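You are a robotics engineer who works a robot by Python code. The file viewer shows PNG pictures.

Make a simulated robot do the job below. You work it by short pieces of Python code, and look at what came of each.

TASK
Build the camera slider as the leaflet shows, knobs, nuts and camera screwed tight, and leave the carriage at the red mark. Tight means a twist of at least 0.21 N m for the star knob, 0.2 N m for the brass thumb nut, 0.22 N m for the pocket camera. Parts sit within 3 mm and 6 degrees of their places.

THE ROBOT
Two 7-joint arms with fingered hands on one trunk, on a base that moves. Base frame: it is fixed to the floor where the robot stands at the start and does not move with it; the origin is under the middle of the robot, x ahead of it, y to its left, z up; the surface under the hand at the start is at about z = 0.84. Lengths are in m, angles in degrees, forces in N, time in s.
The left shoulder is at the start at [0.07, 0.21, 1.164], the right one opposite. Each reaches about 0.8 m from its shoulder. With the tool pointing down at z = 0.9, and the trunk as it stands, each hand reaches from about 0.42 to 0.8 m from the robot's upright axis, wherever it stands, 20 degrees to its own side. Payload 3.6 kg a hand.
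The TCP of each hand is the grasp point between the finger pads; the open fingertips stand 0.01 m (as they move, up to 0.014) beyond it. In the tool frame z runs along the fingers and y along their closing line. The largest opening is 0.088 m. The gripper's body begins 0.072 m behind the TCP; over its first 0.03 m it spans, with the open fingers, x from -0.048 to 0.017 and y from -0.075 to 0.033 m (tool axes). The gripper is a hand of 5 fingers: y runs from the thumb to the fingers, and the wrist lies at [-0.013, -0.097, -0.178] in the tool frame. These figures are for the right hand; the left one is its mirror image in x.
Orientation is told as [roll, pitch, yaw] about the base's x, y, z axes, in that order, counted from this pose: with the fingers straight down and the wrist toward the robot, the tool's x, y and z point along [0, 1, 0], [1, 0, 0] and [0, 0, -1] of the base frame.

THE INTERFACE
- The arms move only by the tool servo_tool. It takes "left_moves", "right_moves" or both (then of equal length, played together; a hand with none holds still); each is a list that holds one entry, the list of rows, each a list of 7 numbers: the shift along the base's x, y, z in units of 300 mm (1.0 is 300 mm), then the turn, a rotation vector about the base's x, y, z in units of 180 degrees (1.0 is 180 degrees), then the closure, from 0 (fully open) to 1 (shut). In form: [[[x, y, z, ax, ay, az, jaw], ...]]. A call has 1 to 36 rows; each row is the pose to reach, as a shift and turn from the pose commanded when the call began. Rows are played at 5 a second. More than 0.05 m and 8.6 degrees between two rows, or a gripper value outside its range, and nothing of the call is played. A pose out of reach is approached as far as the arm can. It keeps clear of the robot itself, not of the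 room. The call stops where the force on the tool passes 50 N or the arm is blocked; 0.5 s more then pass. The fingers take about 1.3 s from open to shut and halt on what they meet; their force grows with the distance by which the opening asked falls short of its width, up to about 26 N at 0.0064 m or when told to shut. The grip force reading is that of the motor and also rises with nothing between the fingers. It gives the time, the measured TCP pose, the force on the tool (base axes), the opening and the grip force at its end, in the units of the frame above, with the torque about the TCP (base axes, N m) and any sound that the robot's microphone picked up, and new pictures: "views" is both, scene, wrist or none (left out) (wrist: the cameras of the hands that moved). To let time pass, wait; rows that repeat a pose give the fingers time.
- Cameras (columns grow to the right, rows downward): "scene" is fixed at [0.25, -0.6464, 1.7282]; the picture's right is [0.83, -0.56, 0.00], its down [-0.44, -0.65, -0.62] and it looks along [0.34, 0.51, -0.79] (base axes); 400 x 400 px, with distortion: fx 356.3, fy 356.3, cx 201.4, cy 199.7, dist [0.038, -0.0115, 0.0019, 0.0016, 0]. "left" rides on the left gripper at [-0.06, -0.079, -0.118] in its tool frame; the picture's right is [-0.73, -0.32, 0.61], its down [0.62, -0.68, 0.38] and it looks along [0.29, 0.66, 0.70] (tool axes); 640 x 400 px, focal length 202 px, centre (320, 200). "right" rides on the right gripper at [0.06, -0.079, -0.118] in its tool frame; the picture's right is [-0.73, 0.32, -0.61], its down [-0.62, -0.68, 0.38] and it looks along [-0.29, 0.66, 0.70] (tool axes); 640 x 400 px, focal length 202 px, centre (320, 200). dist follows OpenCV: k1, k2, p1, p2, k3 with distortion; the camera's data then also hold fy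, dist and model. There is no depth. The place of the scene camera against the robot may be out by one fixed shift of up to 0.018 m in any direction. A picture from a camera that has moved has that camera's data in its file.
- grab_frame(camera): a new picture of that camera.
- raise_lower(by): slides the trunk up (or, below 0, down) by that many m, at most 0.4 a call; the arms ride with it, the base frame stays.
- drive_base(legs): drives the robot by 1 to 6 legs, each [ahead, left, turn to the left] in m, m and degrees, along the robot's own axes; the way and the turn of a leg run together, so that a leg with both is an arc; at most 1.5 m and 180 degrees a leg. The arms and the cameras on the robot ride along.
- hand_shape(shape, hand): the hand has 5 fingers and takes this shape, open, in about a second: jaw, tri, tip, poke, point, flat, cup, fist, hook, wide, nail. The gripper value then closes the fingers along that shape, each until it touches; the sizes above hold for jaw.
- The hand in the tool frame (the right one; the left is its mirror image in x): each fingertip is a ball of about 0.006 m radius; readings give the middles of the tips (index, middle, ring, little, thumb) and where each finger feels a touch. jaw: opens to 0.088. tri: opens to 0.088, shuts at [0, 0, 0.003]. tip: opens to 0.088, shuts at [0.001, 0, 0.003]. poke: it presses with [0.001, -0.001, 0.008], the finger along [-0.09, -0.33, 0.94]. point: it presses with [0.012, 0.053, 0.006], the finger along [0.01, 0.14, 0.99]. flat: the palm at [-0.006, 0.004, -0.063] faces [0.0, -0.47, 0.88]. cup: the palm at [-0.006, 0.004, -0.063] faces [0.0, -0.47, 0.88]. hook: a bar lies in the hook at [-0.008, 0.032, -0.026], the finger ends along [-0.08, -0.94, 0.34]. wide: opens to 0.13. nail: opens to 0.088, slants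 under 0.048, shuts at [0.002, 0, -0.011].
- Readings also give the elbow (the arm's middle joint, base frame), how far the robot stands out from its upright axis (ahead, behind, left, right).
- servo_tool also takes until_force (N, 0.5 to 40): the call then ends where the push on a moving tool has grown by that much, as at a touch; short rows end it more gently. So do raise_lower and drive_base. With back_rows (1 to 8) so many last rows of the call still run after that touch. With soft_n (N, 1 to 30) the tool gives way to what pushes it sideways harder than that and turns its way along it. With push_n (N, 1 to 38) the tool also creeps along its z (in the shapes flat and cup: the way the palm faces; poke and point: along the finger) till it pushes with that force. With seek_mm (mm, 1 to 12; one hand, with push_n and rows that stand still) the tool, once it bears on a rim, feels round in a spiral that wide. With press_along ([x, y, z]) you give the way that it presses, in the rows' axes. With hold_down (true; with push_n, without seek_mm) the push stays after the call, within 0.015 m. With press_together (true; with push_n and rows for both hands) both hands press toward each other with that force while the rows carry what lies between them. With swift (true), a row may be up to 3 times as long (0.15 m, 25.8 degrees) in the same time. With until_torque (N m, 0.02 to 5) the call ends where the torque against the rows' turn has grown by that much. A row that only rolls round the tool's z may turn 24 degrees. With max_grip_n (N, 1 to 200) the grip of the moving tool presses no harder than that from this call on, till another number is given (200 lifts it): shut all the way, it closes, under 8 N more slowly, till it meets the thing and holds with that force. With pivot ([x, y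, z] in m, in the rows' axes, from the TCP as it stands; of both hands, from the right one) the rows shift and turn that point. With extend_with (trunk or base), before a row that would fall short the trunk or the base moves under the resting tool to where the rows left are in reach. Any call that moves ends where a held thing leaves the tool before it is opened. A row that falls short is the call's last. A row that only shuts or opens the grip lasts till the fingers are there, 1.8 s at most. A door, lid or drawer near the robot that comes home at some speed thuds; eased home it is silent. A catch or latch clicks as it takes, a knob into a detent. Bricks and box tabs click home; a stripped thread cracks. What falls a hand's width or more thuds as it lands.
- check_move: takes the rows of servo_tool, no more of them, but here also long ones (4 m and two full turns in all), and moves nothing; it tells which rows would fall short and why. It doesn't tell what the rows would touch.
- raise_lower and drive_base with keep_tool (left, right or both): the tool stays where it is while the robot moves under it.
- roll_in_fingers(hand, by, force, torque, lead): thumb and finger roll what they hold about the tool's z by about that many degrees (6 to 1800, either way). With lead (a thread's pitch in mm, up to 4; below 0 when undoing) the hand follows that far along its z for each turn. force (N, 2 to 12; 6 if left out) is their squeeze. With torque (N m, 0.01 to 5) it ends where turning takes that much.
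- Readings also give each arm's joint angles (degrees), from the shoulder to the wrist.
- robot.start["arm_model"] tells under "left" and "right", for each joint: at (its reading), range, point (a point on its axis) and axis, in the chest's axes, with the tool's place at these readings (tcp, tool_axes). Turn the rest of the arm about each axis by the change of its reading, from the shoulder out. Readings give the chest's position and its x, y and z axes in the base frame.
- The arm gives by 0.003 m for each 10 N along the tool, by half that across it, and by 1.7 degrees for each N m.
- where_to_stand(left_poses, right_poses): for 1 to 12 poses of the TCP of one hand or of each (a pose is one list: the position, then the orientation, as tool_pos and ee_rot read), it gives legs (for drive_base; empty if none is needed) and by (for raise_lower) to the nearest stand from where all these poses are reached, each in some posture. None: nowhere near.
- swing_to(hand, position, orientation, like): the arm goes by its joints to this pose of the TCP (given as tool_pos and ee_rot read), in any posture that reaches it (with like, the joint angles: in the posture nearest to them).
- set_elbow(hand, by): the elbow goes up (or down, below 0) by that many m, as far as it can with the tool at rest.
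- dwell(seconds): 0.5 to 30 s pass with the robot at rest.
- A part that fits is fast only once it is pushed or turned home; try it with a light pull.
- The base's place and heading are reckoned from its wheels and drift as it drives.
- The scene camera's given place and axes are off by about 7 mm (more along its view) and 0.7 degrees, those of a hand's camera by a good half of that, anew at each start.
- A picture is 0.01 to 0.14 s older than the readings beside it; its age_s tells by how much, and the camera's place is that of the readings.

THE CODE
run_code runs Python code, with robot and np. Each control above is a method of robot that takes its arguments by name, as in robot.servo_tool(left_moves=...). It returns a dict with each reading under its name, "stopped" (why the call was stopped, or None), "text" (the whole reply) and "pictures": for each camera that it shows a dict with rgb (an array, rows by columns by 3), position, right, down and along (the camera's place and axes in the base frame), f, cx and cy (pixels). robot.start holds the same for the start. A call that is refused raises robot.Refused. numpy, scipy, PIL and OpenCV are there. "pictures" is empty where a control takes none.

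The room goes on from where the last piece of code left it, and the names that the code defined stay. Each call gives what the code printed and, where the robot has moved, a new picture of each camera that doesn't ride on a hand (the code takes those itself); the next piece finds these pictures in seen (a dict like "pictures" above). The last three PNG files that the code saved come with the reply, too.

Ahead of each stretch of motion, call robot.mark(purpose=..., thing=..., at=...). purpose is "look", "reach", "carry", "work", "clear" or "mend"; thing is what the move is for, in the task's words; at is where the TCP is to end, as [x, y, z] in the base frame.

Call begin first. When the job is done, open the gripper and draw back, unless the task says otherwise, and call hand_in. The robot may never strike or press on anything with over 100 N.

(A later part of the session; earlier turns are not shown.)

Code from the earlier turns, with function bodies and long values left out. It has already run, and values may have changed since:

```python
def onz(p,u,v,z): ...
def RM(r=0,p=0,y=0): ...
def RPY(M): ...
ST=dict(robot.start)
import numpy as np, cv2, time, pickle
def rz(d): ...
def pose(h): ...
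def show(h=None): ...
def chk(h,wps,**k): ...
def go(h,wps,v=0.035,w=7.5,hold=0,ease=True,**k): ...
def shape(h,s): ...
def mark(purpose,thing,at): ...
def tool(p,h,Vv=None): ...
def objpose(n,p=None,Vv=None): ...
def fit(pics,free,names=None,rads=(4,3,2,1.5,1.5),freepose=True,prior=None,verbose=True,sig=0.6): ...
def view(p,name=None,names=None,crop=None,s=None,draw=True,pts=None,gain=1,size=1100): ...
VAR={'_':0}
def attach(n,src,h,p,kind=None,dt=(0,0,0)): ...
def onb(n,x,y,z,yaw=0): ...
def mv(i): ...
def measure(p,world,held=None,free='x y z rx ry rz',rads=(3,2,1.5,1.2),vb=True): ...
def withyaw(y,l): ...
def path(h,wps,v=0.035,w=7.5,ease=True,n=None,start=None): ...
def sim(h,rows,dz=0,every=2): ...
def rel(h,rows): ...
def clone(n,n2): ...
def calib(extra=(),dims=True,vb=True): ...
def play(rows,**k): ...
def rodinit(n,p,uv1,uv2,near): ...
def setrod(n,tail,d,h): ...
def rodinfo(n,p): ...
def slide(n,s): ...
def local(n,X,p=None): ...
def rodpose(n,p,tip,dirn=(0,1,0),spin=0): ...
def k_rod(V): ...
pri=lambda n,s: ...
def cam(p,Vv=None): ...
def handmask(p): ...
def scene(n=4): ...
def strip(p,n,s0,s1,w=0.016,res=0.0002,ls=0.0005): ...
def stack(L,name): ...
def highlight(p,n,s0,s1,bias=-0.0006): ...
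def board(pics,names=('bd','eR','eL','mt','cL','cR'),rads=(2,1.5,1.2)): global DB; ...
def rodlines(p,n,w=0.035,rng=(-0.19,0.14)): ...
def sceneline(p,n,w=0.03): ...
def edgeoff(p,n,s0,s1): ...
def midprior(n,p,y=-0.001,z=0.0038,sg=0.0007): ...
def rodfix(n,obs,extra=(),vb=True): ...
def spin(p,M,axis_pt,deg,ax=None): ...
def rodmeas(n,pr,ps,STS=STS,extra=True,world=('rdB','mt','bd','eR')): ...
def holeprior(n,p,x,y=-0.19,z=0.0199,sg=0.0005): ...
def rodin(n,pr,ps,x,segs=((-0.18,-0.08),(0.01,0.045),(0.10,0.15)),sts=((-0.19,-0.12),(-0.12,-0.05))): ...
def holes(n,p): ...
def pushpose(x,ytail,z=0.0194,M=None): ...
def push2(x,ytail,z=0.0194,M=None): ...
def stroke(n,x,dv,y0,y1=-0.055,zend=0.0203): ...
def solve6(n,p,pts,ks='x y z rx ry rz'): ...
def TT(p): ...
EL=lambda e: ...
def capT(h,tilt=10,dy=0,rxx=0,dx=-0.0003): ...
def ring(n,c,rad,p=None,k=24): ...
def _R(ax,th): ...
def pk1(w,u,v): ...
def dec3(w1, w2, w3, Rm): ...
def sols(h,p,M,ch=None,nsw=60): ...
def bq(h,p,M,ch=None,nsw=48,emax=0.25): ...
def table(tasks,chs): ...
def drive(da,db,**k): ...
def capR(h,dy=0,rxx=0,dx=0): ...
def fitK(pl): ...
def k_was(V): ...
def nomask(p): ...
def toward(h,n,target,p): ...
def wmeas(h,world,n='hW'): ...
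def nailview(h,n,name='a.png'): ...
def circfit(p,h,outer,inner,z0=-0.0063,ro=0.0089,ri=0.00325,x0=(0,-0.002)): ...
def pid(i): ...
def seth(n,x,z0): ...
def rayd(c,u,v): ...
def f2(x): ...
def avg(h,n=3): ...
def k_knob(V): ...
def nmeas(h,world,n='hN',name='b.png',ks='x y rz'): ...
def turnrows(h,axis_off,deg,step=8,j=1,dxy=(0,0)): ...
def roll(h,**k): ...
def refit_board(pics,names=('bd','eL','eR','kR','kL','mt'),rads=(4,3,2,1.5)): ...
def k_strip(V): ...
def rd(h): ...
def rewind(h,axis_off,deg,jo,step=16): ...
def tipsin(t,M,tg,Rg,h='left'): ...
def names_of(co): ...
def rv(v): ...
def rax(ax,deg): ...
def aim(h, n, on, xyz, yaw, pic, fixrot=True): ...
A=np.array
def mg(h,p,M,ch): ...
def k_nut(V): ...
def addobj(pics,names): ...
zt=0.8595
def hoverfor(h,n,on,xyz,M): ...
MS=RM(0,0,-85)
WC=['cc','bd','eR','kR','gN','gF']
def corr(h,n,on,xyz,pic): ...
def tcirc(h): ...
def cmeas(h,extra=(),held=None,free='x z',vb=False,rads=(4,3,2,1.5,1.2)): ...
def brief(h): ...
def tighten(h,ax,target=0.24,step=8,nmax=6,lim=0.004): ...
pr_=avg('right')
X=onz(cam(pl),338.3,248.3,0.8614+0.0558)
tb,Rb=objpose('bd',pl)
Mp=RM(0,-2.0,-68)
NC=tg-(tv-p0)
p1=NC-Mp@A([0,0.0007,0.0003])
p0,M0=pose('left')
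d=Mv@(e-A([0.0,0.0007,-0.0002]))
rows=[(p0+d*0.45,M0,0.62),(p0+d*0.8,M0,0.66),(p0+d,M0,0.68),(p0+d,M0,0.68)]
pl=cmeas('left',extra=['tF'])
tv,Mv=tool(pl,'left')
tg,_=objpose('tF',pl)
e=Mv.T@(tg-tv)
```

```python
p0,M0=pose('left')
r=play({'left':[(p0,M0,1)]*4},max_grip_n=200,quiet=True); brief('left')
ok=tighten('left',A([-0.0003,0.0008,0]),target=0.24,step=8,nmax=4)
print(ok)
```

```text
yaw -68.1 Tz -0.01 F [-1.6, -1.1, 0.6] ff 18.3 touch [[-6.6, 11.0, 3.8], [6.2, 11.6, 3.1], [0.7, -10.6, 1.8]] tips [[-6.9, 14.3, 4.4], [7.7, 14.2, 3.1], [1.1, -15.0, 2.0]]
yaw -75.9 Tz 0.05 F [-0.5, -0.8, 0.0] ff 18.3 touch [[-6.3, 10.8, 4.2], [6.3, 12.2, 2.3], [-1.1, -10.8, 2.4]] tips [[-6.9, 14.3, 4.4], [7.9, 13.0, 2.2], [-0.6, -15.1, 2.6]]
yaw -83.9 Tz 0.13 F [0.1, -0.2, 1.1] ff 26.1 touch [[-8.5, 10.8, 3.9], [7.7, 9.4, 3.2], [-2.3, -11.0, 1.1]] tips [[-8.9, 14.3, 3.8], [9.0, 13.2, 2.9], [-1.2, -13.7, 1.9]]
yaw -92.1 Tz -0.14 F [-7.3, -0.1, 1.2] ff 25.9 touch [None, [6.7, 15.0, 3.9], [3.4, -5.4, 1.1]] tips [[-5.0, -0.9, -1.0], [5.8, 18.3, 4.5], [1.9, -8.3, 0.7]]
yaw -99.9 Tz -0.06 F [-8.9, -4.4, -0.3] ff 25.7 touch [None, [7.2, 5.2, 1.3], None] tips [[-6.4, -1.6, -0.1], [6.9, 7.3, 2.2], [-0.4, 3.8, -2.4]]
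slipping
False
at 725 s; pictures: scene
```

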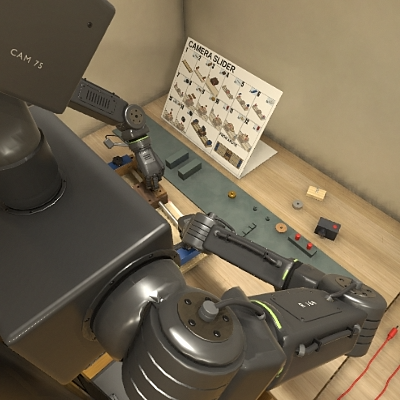

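```python
pl=avg('left'); pr_=avg('right')
view(pl,'a.png',names=['tF']+WC,crop=(260,120,480,340),gain=1.4)
view(pr_,'b.png',names=['tF']+WC,crop=(170,0,400,300),gain=1.2)
show('right')
```

```text
right t 725.1 rd [ 0.4497 -0.2986  0.9327] [ 0.2 -0.4 65. ] cmd [ 0.4501 -0.2996  0.9333] [ 0.2  0.1 64.9] F [2.  2.1 9.6] T [ 0.15 -0.    0.01] w 0.0036 ff 0.0 q [55, 20, -106, 111, 22, -50, 47] elb [ 0.45 -0.68  1.19]
  > left_touch: [-, [0.0072, 0.0052, 0.0013], -, -, -] | right_still pressing with: 10 | right_touch: [[0.0058, 0.0116, 0.0104], -, -, -, -]
at 725 s; pictures: a.png, b.png
```

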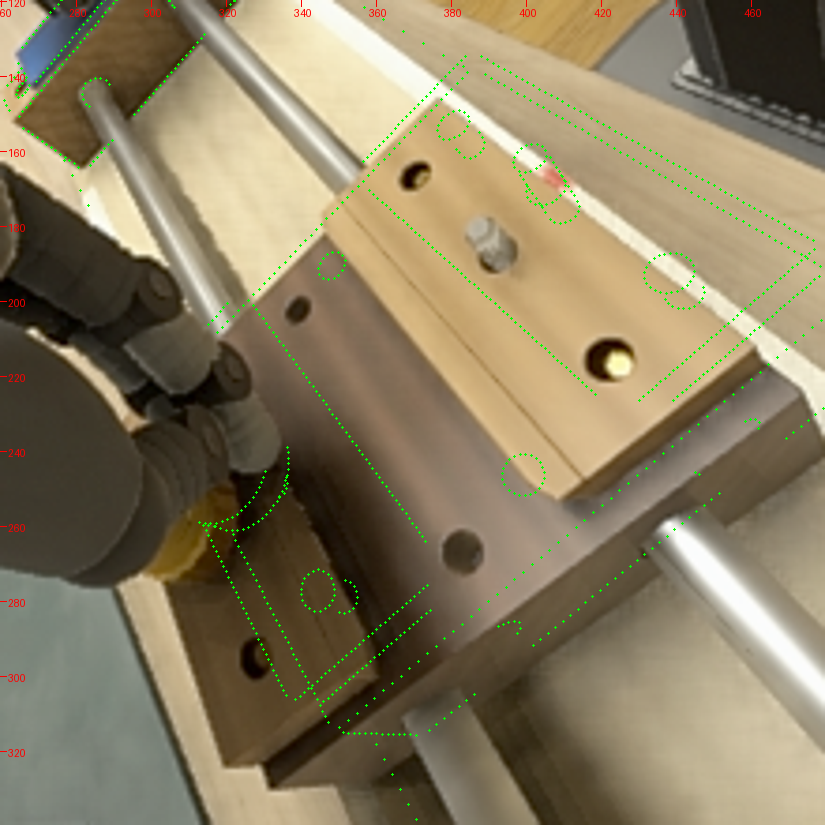

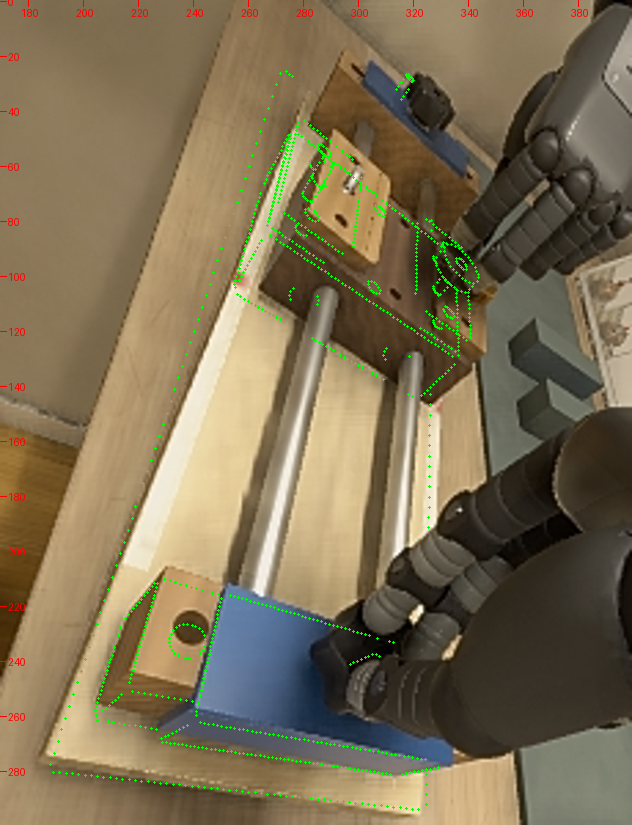

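```python
p0,M0=pose('left')
mark('mend','brass thumb nut',p0+[0.004,0,0.024])
rows=[(p0+[-0.003,-0.0015,0.002],M0,1),(p0+[-0.004,-0.002,0.010],M0,1),(p0+[-0.003,-0.001,0.018],M0,0.9),(p0+[0.002,0.002,0.023],rz(6)@M0,0.7),(p0+[0.008,0.005,0.024],rz(13)@M0,0.56),(p0+[0.011,0.006,0.024],rz(20)@M0,0.56),(p0+[0.012,0.006,0.024],rz(26)@M0,0.56)]
r=play({'left':rows},max_grip_n=20); show('right')
pl=avg('left'); pr_=avg('right'); ps=scene()
kr0,_=onb('bd',-0.0003,-0.1903,0.0617,0)
def setbd(rzd,anchor,loc):
    VAR['bd.rz']=rzd; c=anchor-rz(rzd)@A(loc); VAR['bd.x'],VAR['bd.y']=c[0],c[1]
setbd(-5.5,kr0+[0,0.002,0],(-0.0003,-0.1903,0))
VAR['cc.y']=0.040
view(pl,'a.png',names=['tF']+WC,crop=(260,100,500,340),gain=1.3)
view(pr_,'b.png',names=['tF']+WC,crop=(170,0,400,300),gain=1.2)
```

```text
left t 727.1 rd [ 0.5153 -0.067   0.9427] [ -0.1  -2.2 -74.2] cmd [ 0.515  -0.0672  0.9433] [  0.  -2. -74.] F [-0.1 -0.2 -0.4] T [ 0.04 -0.02  0.01] w 0.0386 ff 0.1 q [63, 76, -105, 98, 130, -34, -89] elb [0.29 0.11 1.31]
  > right_still pressing with: 10 | right_touch: [[0.0033, 0.008, 0.01], [-0.0117, 0.005, 0.0096], -, -, [0.0028, -0.0112, 0.0105]]
right t 727.1 rd [ 0.4494 -0.3007  0.933 ] [ 0.2  0.1 65. ] cmd [ 0.4501 -0.2996  0.9333] [ 0.2  0.1 64.9] F [-0.8 -1.4 10.1] T [-0.02  0.06  0.02] w 0.0035 ff 0.0 q [55, 20, -106, 111, 22, -51, 47] elb [ 0.45 -0.67  1.18]
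  > right_still pressing with: 10 | right_touch: [[0.0033, 0.008, 0.01], [-0.0117, 0.005, 0.0096], -, -, [0.0028, -0.0112, 0.0105]]
at 727 s; pictures: scene, a.png, b.png
```

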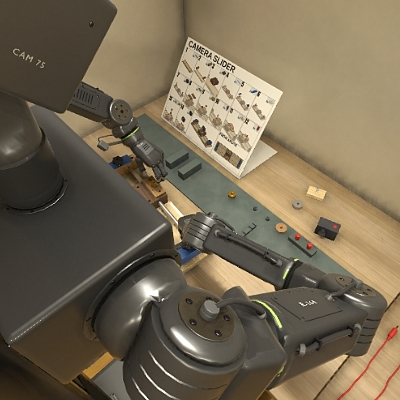

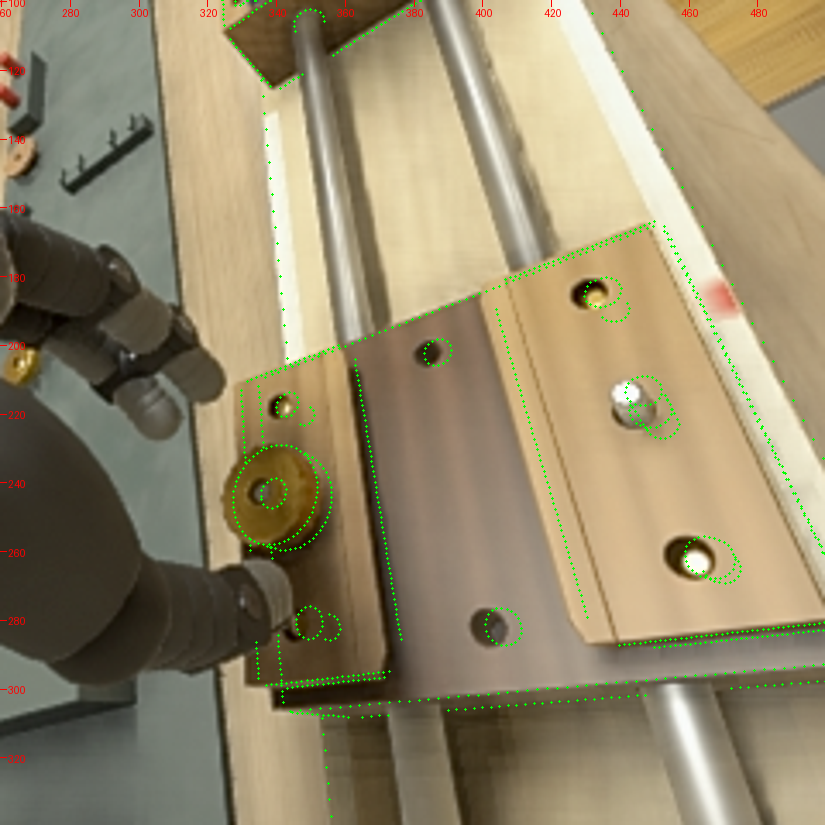

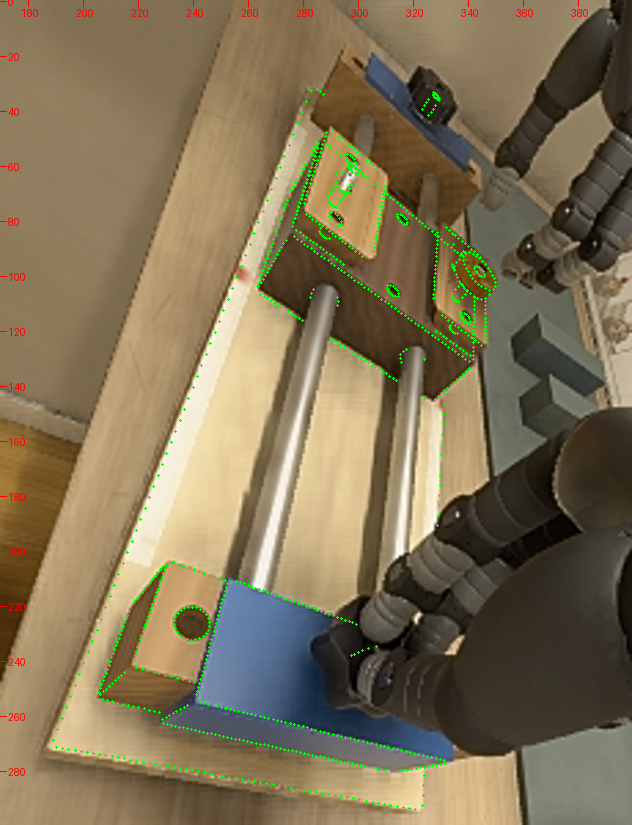

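```python
setbd(-5.95,kr0+[0,0.0015,0],(-0.0003,-0.1903,0))
fit([pl,pr_],['bd.x','bd.y','bd.rz','cc.y','cc.rz'],names=WC+['mt','tF'],rads=(3,2,1.5,1.2),verbose=2)
tv,Mv=tool(pl,'left'); tg,_=objpose('tF',pl); e=Mv.T@(tg-tv); print(np.round(e*1000,1))
view(pl,'a.png',names=['tF']+WC,crop=(260,100,500,340),gain=1.3)
view(ps,'b.png',names=['bd','eL','kL','cc','gF','mt'],crop=(90,130,260,290))
```

```text
498/bd:67,0.64 498/cc:289,0.43 498/eR:158,0.21 498/gF:121,0.37 498/gN:241,0.23 498/kR:62,0.24 498/mt:94,0.21 498/tF:72,0.30 501/bd:123,0.66 501/cc:234,0.25 501/eR:106,0.11 501/gF:69,0.22 501/gN:109,0.22 501/kR:149,0.22 501/mt:78,0.24 501/tF:42,0.32
  bd x 473.35(0.25) y -110.23(0.54) rz -5.86(0.05)
  cc y 41.11(0.23) rz 0.80(0.06)
  l147 x -0.29(0.28) y 0.93(0.55) z -0.75(0.13) rx -0.03(0.03) ry -0.06(0.05) rz -0.07(0.05)
  r117 x 0.87(0.31) y -0.28(0.54) z -1.28(0.20) rx -0.04(0.04) ry -0.01(0.05) rz -0.03(0.05)
[ 0.2  3.8 24.4]
at 727 s; pictures: a.png, b.png
```

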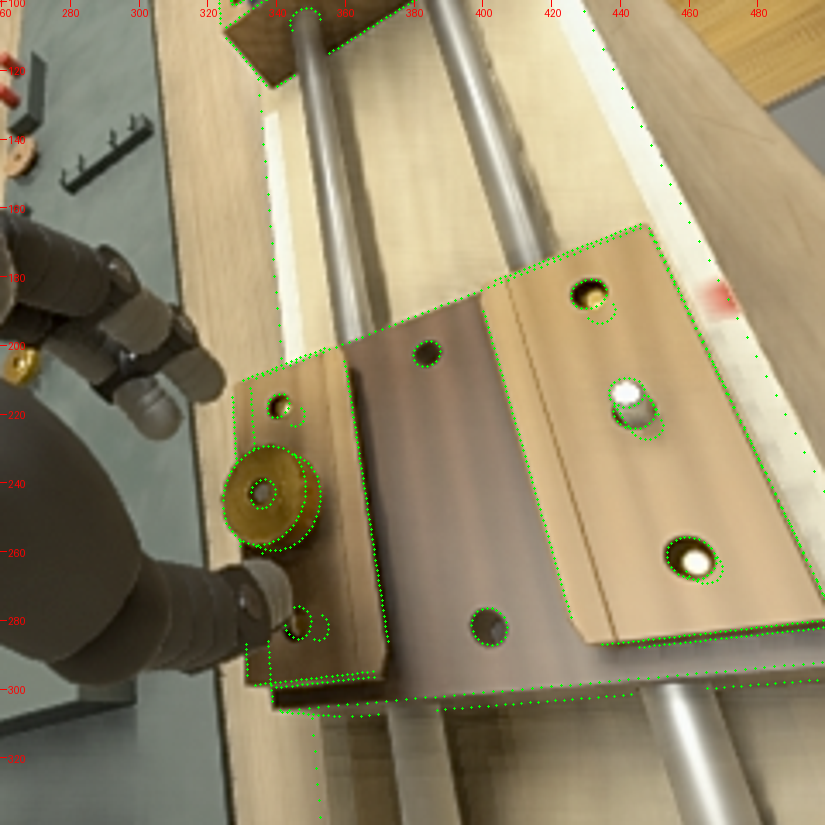

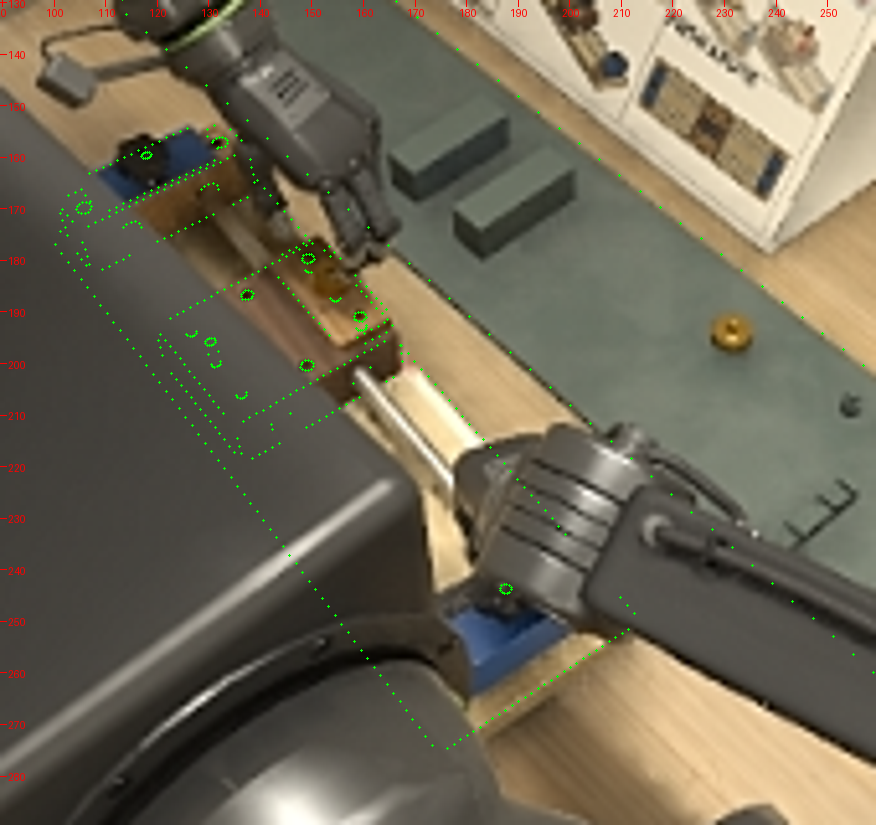

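```python
p0,M0=pose('left'); Mp=RM(0,-2.0,-68)
NC=tg-(tv-p0); p1=NC-Mp@A([-0.0008,0.0007,0.0002])
mark('mend','brass thumb nut',p1)
r=go('left',[(p1+[0,0,0.012],Mp,0.58),(p1+[0,0,0.001],Mp,0.66)],v=0.008,hold=1,quiet=True); brief('left')
pl=cmeas('left',extra=['tF']); tv,Mv=tool(pl,'left'); tg,_=objpose('tF',pl); e=Mv.T@(tg-tv); print(np.round(e*1000,1),VAR['cc.y'])
view(pl,'a.png',names=['tF'],crop=(280,200,370,290),gain=1.8)
```

```text
yaw -68.0 Tz 0.03 F [0.1, 0.2, -0.9] ff 0.0 touch [None, [7.2, 5.2, 1.3], None] tips [[-6.7, 21.1, 3.7], [7.6, 20.8, 4.1], [0.5, -22.2, 1.6]]
[-0.5  1.5  2. ] 0.04111741126143107
at 729 s; pictures: scene, a.png
```

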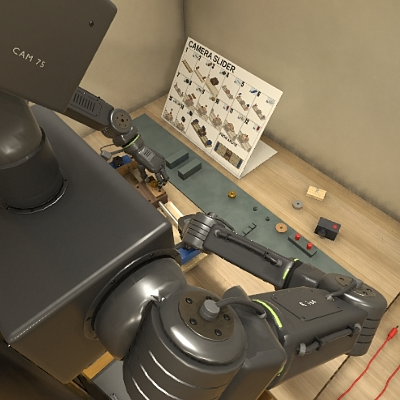

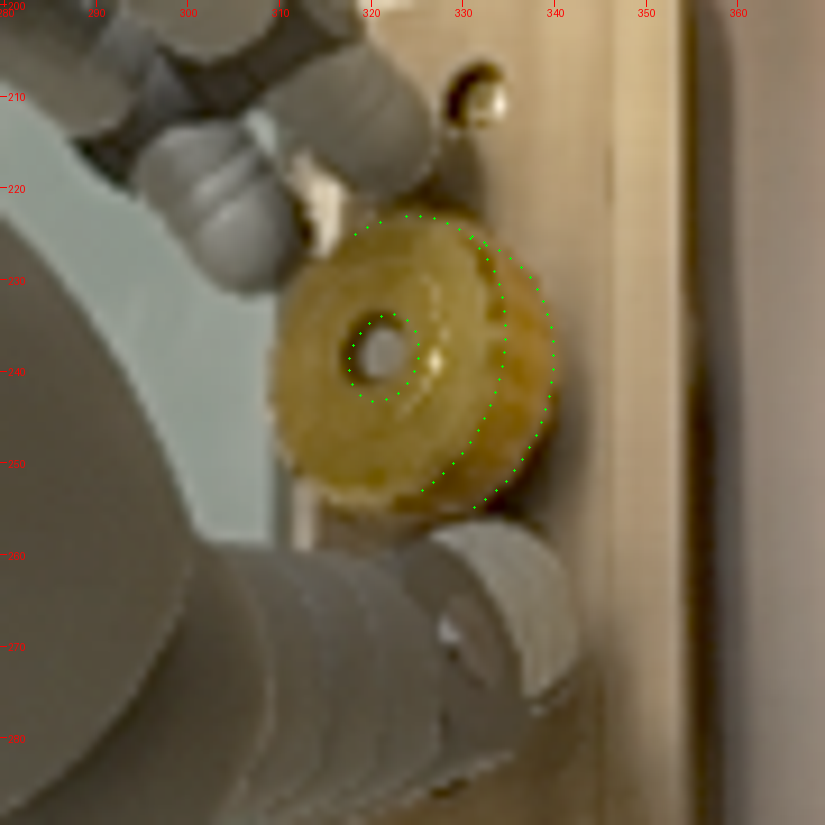

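```python
def quicktwist(h,ax,deg=64,step=8,tq=0.22,grip=20,jo=0.6):
    p0,M0=pose(h)
    rows=[(p0,M0,1),(p0,M0,1)]+turnrows(h,ax,deg,step=step)
    r=play({h:rows},until_torque=tq,max_grip_n=grip,quiet=True); s1=dict(ST); st=r['stopped']
    p1,M1=pose(h)
    r2=play({h:[(p1,M1,jo),(p1,M1,jo)]},quiet=True)
    T=[None if t is None else np.round(A(t)*1000,1).tolist() for t in s1.get(h+'_touch',[])]
    print(st); print('t',s1['t'],'yaw',round(RPY(M1)[2],1),'Tz',s1[h+'_ft_torque'],'F',s1[h+'_ft_force'],'ff',s1[h+'_finger_force'],'touch',T,'tips',np.round(A(s1[h+'_fingertips'])[[0,1,4]]*1000,1).tolist())
    brief(h); return s1
p0,M0=pose('left'); d=Mv@(e-A([-0.0008,0.0009,-0.0002]))
mark('work','brass thumb nut',p0+d)
r=play({'left':[(p0+d,M0,0.68),(p0+d,M0,0.68)]},quiet=True); brief('left')
s1=quicktwist('left',A([-0.0008,0.0009,0]))
pl=cmeas('left',extra=['tF']); tv,Mv=tool(pl,'left'); tg,_=objpose('tF',pl); e=Mv.T@(tg-tv); print(np.round(e*1000,1),VAR['cc.y'])
view(pl,'a.png',names=['tF']+WC,crop=(270,190,390,310),gain=1.6)
```

```text
yaw -68.0 Tz 0.03 F [-0.1, -0.5, 2.8] ff 0.2 touch [None, None, [-2.9, -21.5, 10.0]] tips [[-8.3, 19.8, 3.6], [8.0, 20.8, 2.5], [-0.2, -18.2, 3.2]]
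stopped in row 9 (left hand): the torque grew by the amount asked; the commanded pose is now the measured one
t 732.7 yaw -114.2 Tz [0.04, -0.02, 0.29] F [0.6, 0.4, 0.0] ff 20.0 touch [[-7.4, 12.8, 3.4], [7.0, 10.1, 2.6], None, None, [-7.3, -8.9, 2.1]] tips [[-8.4, 16.3, 3.7], [9.1, 11.4, 2.5], [-8.4, -12.3, 1.7]]
yaw -114.5 Tz -0.01 F [0.1, 1.0, 1.5] ff 0.2 touch [None, None, [1.5, -32.6, 10.1]] tips [[-7.4, 24.5, 3.6], [7.8, 24.3, 2.7], [2.9, -28.0, 1.9]]
[-2.6  2.3 -0.4] 0.0405167295312611
at 734 s; pictures: scene, a.png
```

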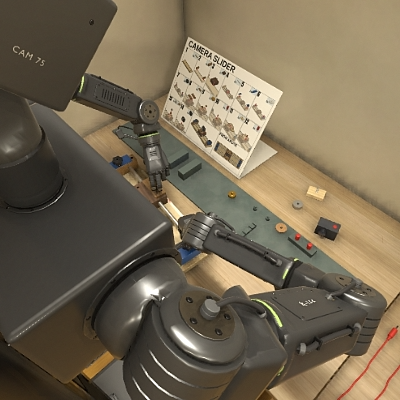

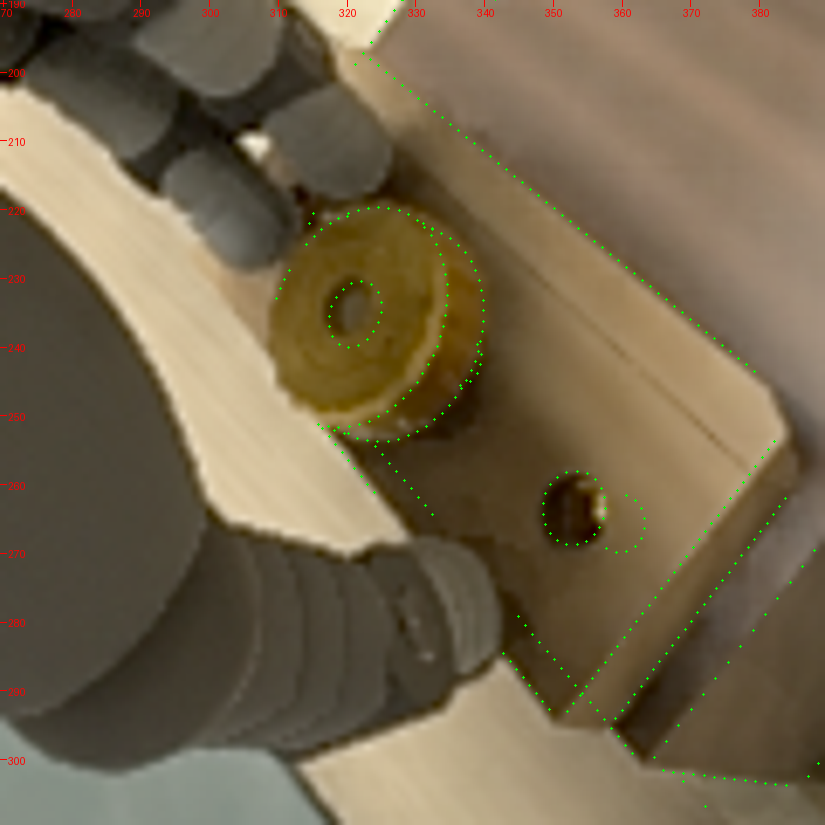

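```python
p0,M0=pose('left'); NC=tg-(tv-p0)
Mq=RM(0,0,-15)
# fingers (index+middle) just behind the nut, then draw toward the robot
q0=NC-Mq@A([0,0.003,-0.0005])
dirp=-(rz(-4)@A([1.0,0,0]))
mark('mend','board',q0+dirp*0.027)
r=go('left',[(p0+[0,0,0.002],M0,0.58),(NC+[0,0,0.002],RM(0,-1,-70),0.58),(q0+[0,0,0.001],Mq,0.58)],w=8.4,quiet=True); brief('left')
r=play({'left':[(q0+dirp*0.003*i,Mq,0.58) for i in range(1,10)]},quiet=True); brief('left'); show('right')
pl=avg('left'); pr_=avg('right')
setbd(-1.2,kr0+[0,0.0015,0],(-0.0003,-0.1903,0))
view(pl,'a.png',names=['tF']+WC,crop=(240,100,500,340),gain=1.3)
view(pr_,'b.png',names=['tF']+WC,crop=(170,0,400,300),gain=1.2)
```

```text
yaw -15.2 Tz 0.01 F [0.4, -0.2, 0.7] ff 0.0 touch [None, None, [1.5, -32.6, 10.1]] tips [[-7.5, 25.4, 3.6], [7.9, 25.5, 3.1], [0.1, -24.8, 2.9]]
yaw -15.1 Tz 0.09 F [10.3, 4.6, 1.6] ff 0.0 touch [[-6.3, 20.3, 4.5], [6.1, 22.9, 3.8], None] tips [[-8.3, 24.3, 2.7], [7.3, 26.1, 3.3], [0.1, -24.8, 2.9]]
right t 741.1 rd [ 0.4511 -0.2994  0.9321] [ 0.4  0.2 65.2] cmd [ 0.4501 -0.2996  0.9333] [ 0.2  0.1 64.9] F [-2.4 -0.  10.9] T [-0.    0.06 -0.01] w 0.0037 ff 0.0 q [55, 20, -106, 111, 22, -50, 47] elb [ 0.45 -0.68  1.19]
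  > left_touch: [[-0.0063, 0.0203, 0.0045], [0.0061, 0.0229, 0.0038], -, -, -] | right_still pressing with: 10 | right_touch: [[0.0052, 0.0088, 0.0098], -, -, -, [0.0027, -0.0106, 0.0098]]
at 741 s; pictures: scene, a.png, b.png
```

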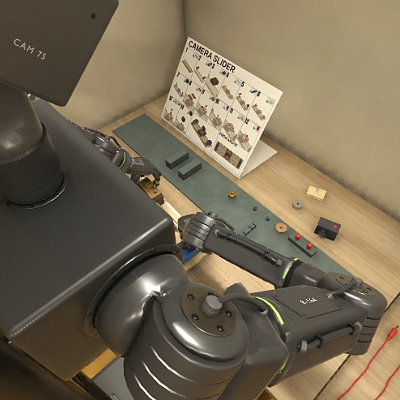

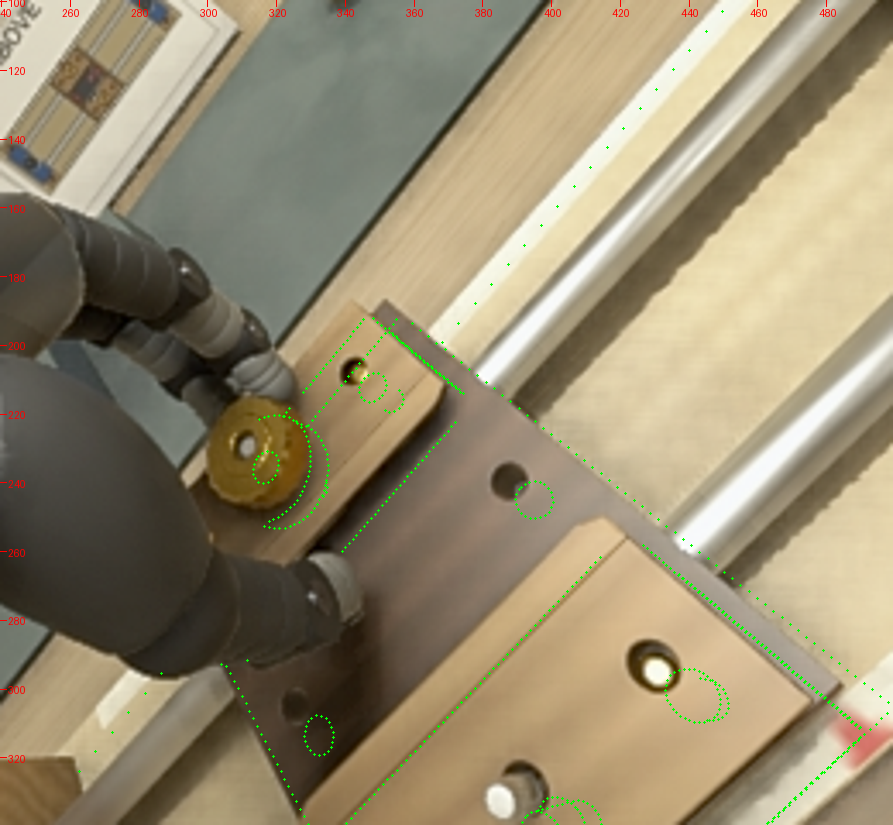

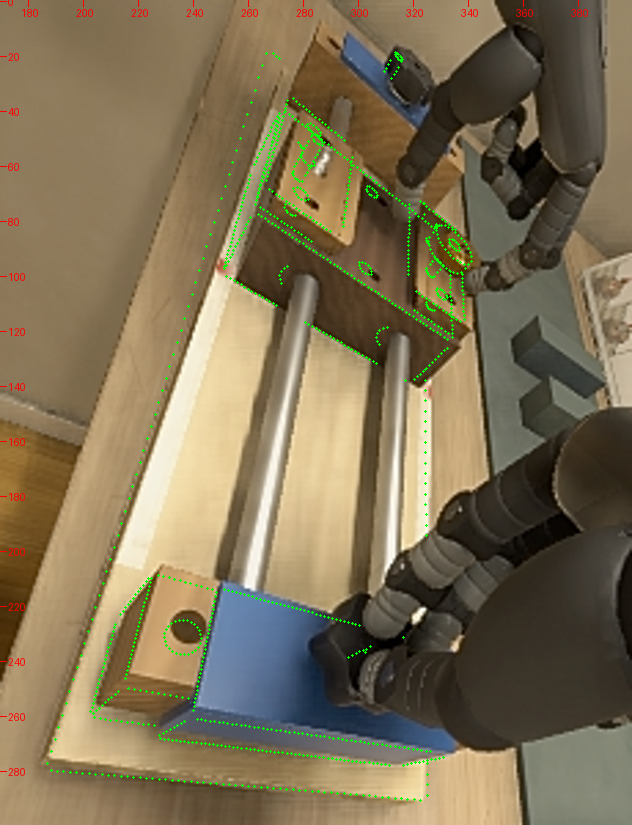

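```python
p0,M0=pose('left')
MN=RM(0,0,-65); hv=A([0.6945,-0.2257,zt+0.024])
mark('reach','brass thumb nut',hv)
wps=[(p0-dirp*0.008+[0,0,0.002],M0,0.58),(p0-dirp*0.012+[0,0,0.025],M0,0.5),(A([0.60,-0.15,0.945]),RM(0,0,-45),0.2),(hv+[-0.015,0.012,0.025],MN,0),(hv,MN,0)]
print(chk('left',wps))
r=go('left',wps)
shape('left','tip')
pl=avg('left'); measure(pl,['mt'],vb=True)
fit([pl],['t2.x','t2.y'],names=['t2'],rads=(3,2,1.2,1.0),freepose=False)
view(pl,'a.png',names=['t2','mt'],crop=(290,200,400,310),gain=1.3)
tv,Mv=tool(pl,'left'); tg,_=objpose('t2',pl); e=Mv.T@(tg-tv); print(np.round(e*1000,1))
pr_=avg('right'); setbd(-2.5,kr0+[0,0.0015,0],(-0.0003,-0.1903,0))
fit([pr_],['bd.x','bd.y','bd.rz','cc.y','cc.rz'],names=WC+['mt','tF'],rads=(4,3,2,1.5,1.2),verbose=2)
view(pr_,'b.png',names=['tF']+WC,crop=(170,0,400,300),gain=1.2)
```

```text
every row is in reach
left fingertips at the last pose, as now bent (base frame): [[0.726, -0.147, 0.881], [0.74, -0.141, 0.881], [0.735, -0.107, 0.931], [0.743, -0.101, 0.936], [0.707, -0.102, 0.881]]
left t 744.1 rd [ 0.6956 -0.2261  0.8858] [ -0.2   0.1 -65.2] cmd [ 0.6945 -0.2257  0.8835] [  0.   0. -65.] F [-0.2 -0.3 -0.8] T [ 0.01 -0.   -0.01] w 0.0832 ff 0.0 q [55, 33, -86, 59, 108, -37, -60] elb [ 0.43 -0.03  1.21]
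  > right_still pressing with: 10 | right_touch: [[0.0054, 0.0092, 0.0103], -, -, -, -]
517/mt:116,0.08
  l154 x -0.39(0.11) y 0.13(0.76) z -0.24(0.24) rx 0.06(0.04) ry 0.00(0.10) rz -0.09(0.04)
517/t2:74,0.26
  t2 x 694.76(0.15) y -226.20(0.15)
[-1.3 -1.5 25.5]
520/bd:156,0.57 520/cc:240,0.23 520/eR:106,0.28 520/gF:68,0.28 520/gN:109,0.22 520/kR:140,0.16 520/mt:83,0.11 520/tF:43,0.46
  bd x 462.56(0.42) y -106.88(0.74) rz -2.68(0.07)
  cc y 39.38(0.29) rz -0.04(0.15)
  r117 x 0.13(0.43) y 0.19(0.73) z -0.30(0.22) rx 0.09(0.03) ry -0.04(0.05) rz -0.03(0.07)
at 745 s; pictures: scene, a.png, b.png
```

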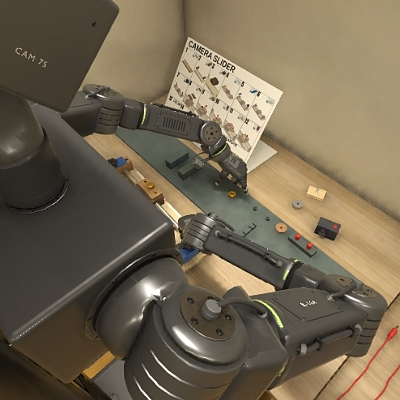

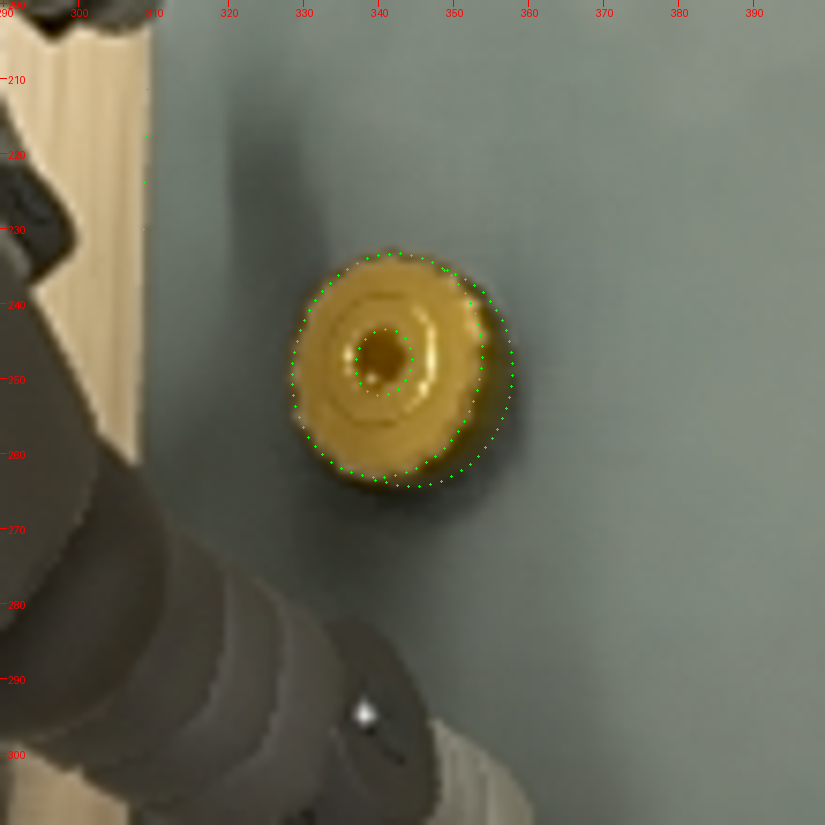

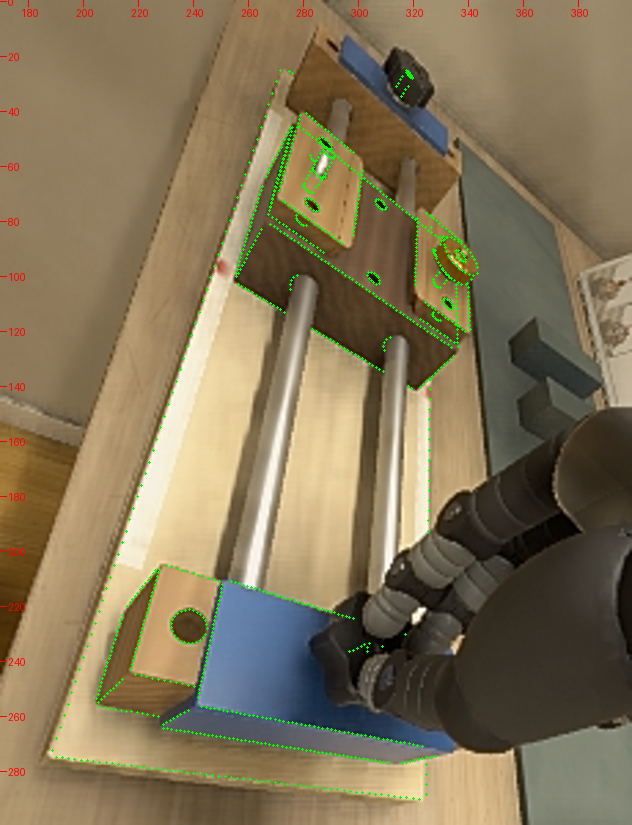

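```python
VAR['t2.z']=0.8582; VAR['t2.x']+=0.0009; VAR['t2.y']-=0.0005
fit([pl],['t2.x','t2.y'],names=['t2'],rads=(2,1.2,1.0),freepose=False)
tg,_=objpose('t2',pl); e=Mv.T@(tg-tv); p0,M0=pose('left'); d=Mv@(e-A([-0.0002,-0.0003,0.0003]))
r=go('left',[(p0+d+[0,0,0.012],M0,0.5),(p0+d,M0,0.6)],v=0.012,hold=1)
pl=avg('left'); measure(pl,['mt'],vb=False)
fit([pl],['t2.x','t2.y'],names=['t2'],rads=(2,1.2,1.0),freepose=False)
view(pl,'a.png',names=['t2'],crop=(280,200,370,290),gain=1.5)
tv,Mv=tool(pl,'left'); tg,Rg=objpose('t2',pl); e=Mv.T@(tg-tv); print(np.round(e*1000,1),ST['left_fingertips'])
```

```text
517/t2:74,0.26
  t2 x 695.48(0.16) y -226.47(0.15)
left t 746.8 rd [ 0.6939 -0.226   0.8571] [ -0.1   0.2 -65.2] cmd [ 0.6936 -0.2252  0.857 ] [  0.   0. -65.] F [-0.3  0.  -0.8] T [ 0.01 -0.02  0.01] w 0.0353 ff 0.1 q [52, 30, -84, 52, 110, -37, -66] elb [ 0.43 -0.05  1.19]
  > right_still pressing with: 10 | right_touch: [[0.0047, 0.009, 0.0097], -, -, -, [0.0025, -0.0105, 0.0105]]
523/t2:53,0.27
  t2 x 695.13(0.15) y -226.50(0.16)
[ 0.9 -1.7 -0.8] [[0.0002, 0.0233, 0.0035], [0.0067, -0.0035, -0.0403], [0.0212, -0.006, -0.0472], [0.0309, -0.0072, -0.0527], [-0.0001, -0.0243, 0.0021]]
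at 747 s; pictures: scene, a.png
```

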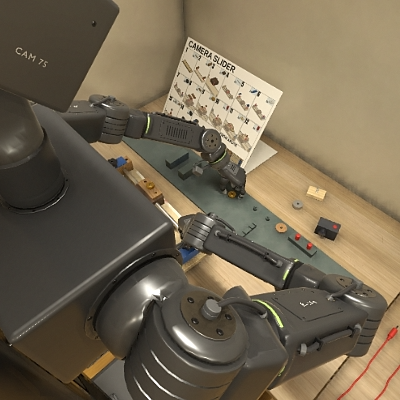

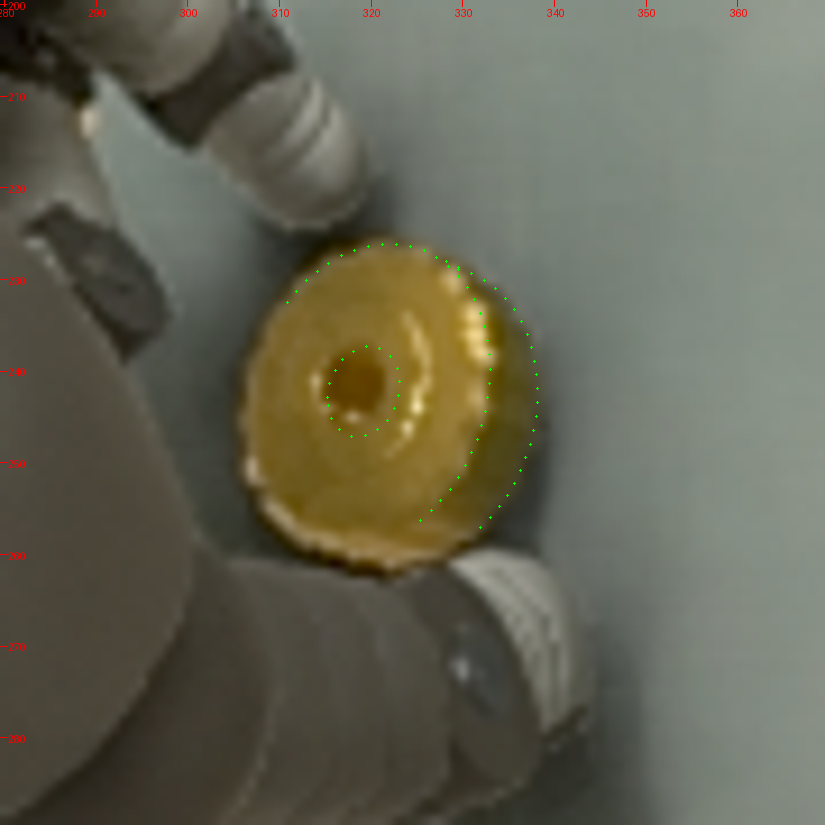

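```python
p0,M0=pose('left'); d=Mv@(e-A([0.0,-0.0005,-0.0003]))*0.85
r=play({'left':[(p0+d,M0,0.62),(p0+d,M0,0.66),(p0+d,M0,1),(p0+d,M0,1)]},max_grip_n=4)
pl=avg('left'); measure(pl,['mt'],vb=False)
fit([pl],['t2.x','t2.y'],names=['t2'],rads=(2,1.2,1.0),freepose=False)
view(pl,'a.png',names=['t2'],crop=(280,200,370,290),gain=1.5)
tv,Mv=tool(pl,'left'); tg,Rg=objpose('t2',pl); print(np.round(Mv.T@(tg-tv)*1000,1),ST['left_fingertips'])
attach('hT','t2','left',pl)
hv=hoverfor('left','hT','cc',(-0.0401,0,0.0548+0.011+0.004),MS); print(hv,bq('left',hv,MS))
p0,M0=pose('left')
wps=[(p0+[0,0,0.015],M0,1),(A([0.63,-0.19,0.93]),RM(0,0,-72),1),(A([0.52,-0.12,0.955]),RM(0,0,-80),1),(hv+[0.015,-0.005,0.014],MS,1),(hv,MS,1)]
print(chk('left',wps))
```

```text
left t 749.0 rd [ 0.6943 -0.2253  0.8591] [ -0.1   0.2 -65.2] cmd [ 0.6938 -0.224   0.8575] [  0.   0. -65.] F [-0.3 -0.7 -0.5] T [ 0.02  0.01 -0.01] w 0.0185 ff 3.9 q [52, 30, -84, 52, 110, -37, -66] elb [ 0.43 -0.05  1.19]
  > left_mean force: [0.0, -0.13, 0.05] | left_touch: [[0.0006, 0.0109, 0.0025], -, -, -, [-0.0005, -0.0131, 0.0033]] | right_mean force: [0.0, 1.47, 10.3] | right_still pressing with: 10 | right_touch: [[0.0052, 0.0093, 0.0091], -, -, -, [0.0035, -0.0114, 0.0098]]
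526/t2:37,0.21
  t2 x 695.52(0.15) y -226.97(0.22)
[ 0.  -0.6  0.2] [[-0.0005, 0.0145, 0.003], [0.007, -0.0029, -0.0463], [0.0215, -0.0053, -0.0509], [0.0307, -0.0063, -0.0563], [0.0004, -0.0168, 0.0031]]
[ 0.42439375 -0.06617235  0.9315928 ] (35, [-17, 77, -23, 109, -73, 46, 93], [0.2, 0.12, 1.28])
every row is in reach
left fingertips at the last pose, as now bent (base frame): [[0.434, -0.019, 0.929], [0.436, 0.0, 0.978], [0.449, 0.006, 0.983], [0.459, 0.008, 0.988], [0.426, 0.012, 0.929]]
at 749 s; pictures: scene, a.png
```

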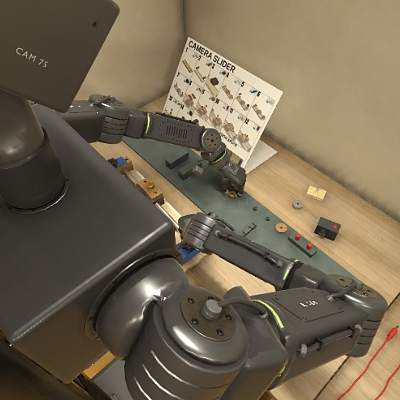

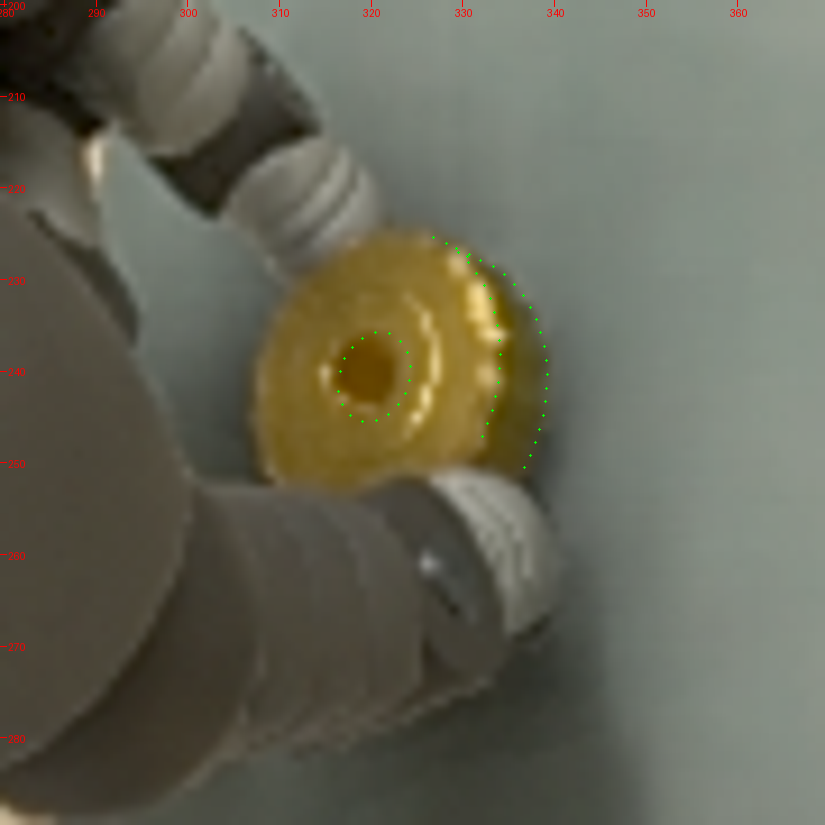

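```python
mark('carry','brass thumb nut',hv)
r=go('left',wps,v=0.032)
VAR['hT.y']=-0.0007
pl=cmeas('left',held='hT',vb=True)
view(pl,'a.png',names=['hT']+WC,crop=(270,160,430,320),gain=1.4)
```

```text
left t 753.0 rd [ 0.4247 -0.0666  0.931 ] [  0.2   0.4 -85.3] cmd [ 0.4244 -0.0662  0.9316] [  0.   0. -85.] F [ 0.9 -0.2 -1.5] T [ 0.03 -0.   -0.01] w 0.0198 ff 4.0 q [42, 84, -90, 109, 118, -35, -92] elb [0.24 0.12 1.32]
  > left_touch: [[0.0012, 0.0107, 0.0026], -, -, -, [0.0009, -0.0132, 0.0021]] | right_still pressing with: 10 | right_touch: [[0.0044, 0.0078, 0.0099], [-0.0108, 0.005, 0.0091], -, -, -]
529/bd:77,0.29 529/cc:262,0.42 529/eR:126,0.20 529/gF:62,0.28 529/gN:186,0.18 529/kR:47,0.15
  cc y 38.16(0.48) rz 0.26(0.09)
  l157 x 0.39(0.10) y 0.64(0.53) z -0.84(0.17) rx -0.00(0.06) ry 0.01(0.07) rz 0.07(0.05)
529/hT:37,0.28
  hT x 0.97(0.22) z 0.31(0.39)
hT in cc [-36.38  -0.27  68.06] [  0.32  -0.25 -17.52]
at 753 s; pictures: scene, a.png
```

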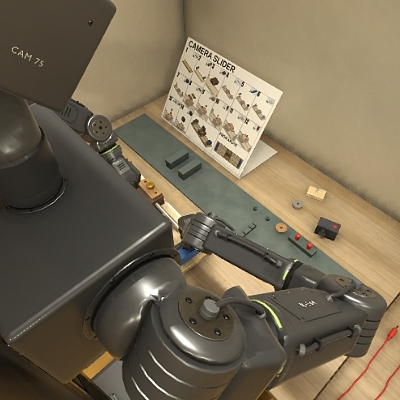

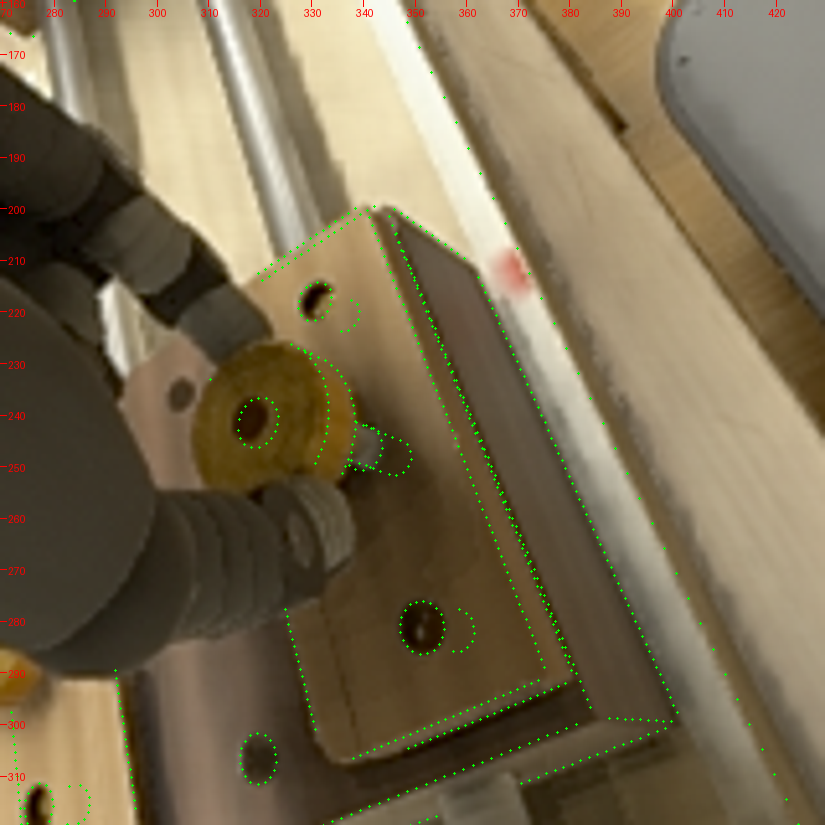

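```python
p1,M1=corr('left','hT','cc',(-0.0398,0,0.0676),pl)
r=go('left',[(p1,M1,1)],v=0.003,hold=1)
pl=cmeas('left',held='hT')
view(pl,'a.png',names=['hT']+WC,crop=(290,200,380,300),gain=1.8)
```

```text
left t 754.4 rd [ 0.4226 -0.0651  0.9324] [  0.2   0.4 -85.3] cmd [ 0.421  -0.0658  0.9311] [  0.   0. -85.] F [-0.9 -0.3 -0.1] T [-0.02  0.   -0.03] w 0.0198 ff 4.0 q [42, 84, -90, 110, 118, -34, -93] elb [0.24 0.12 1.32]
  > left_touch: [[0.0007, 0.0121, 0.0026], -, -, -, [0.0001, -0.0128, 0.0017]] | right_still pressing with: 10 | right_touch: [[0.0045, 0.0091, 0.0096], [-0.0099, 0.0062, 0.0102], -, -, [0.0037, -0.0107, 0.0096]]
532/hT:39,0.22
  hT x 0.75(0.23) z 0.27(0.37)
hT in cc [-39.28   0.12  68.5 ] [  0.27  -0.26 -17.53]
at 754 s; pictures: scene, a.png
```

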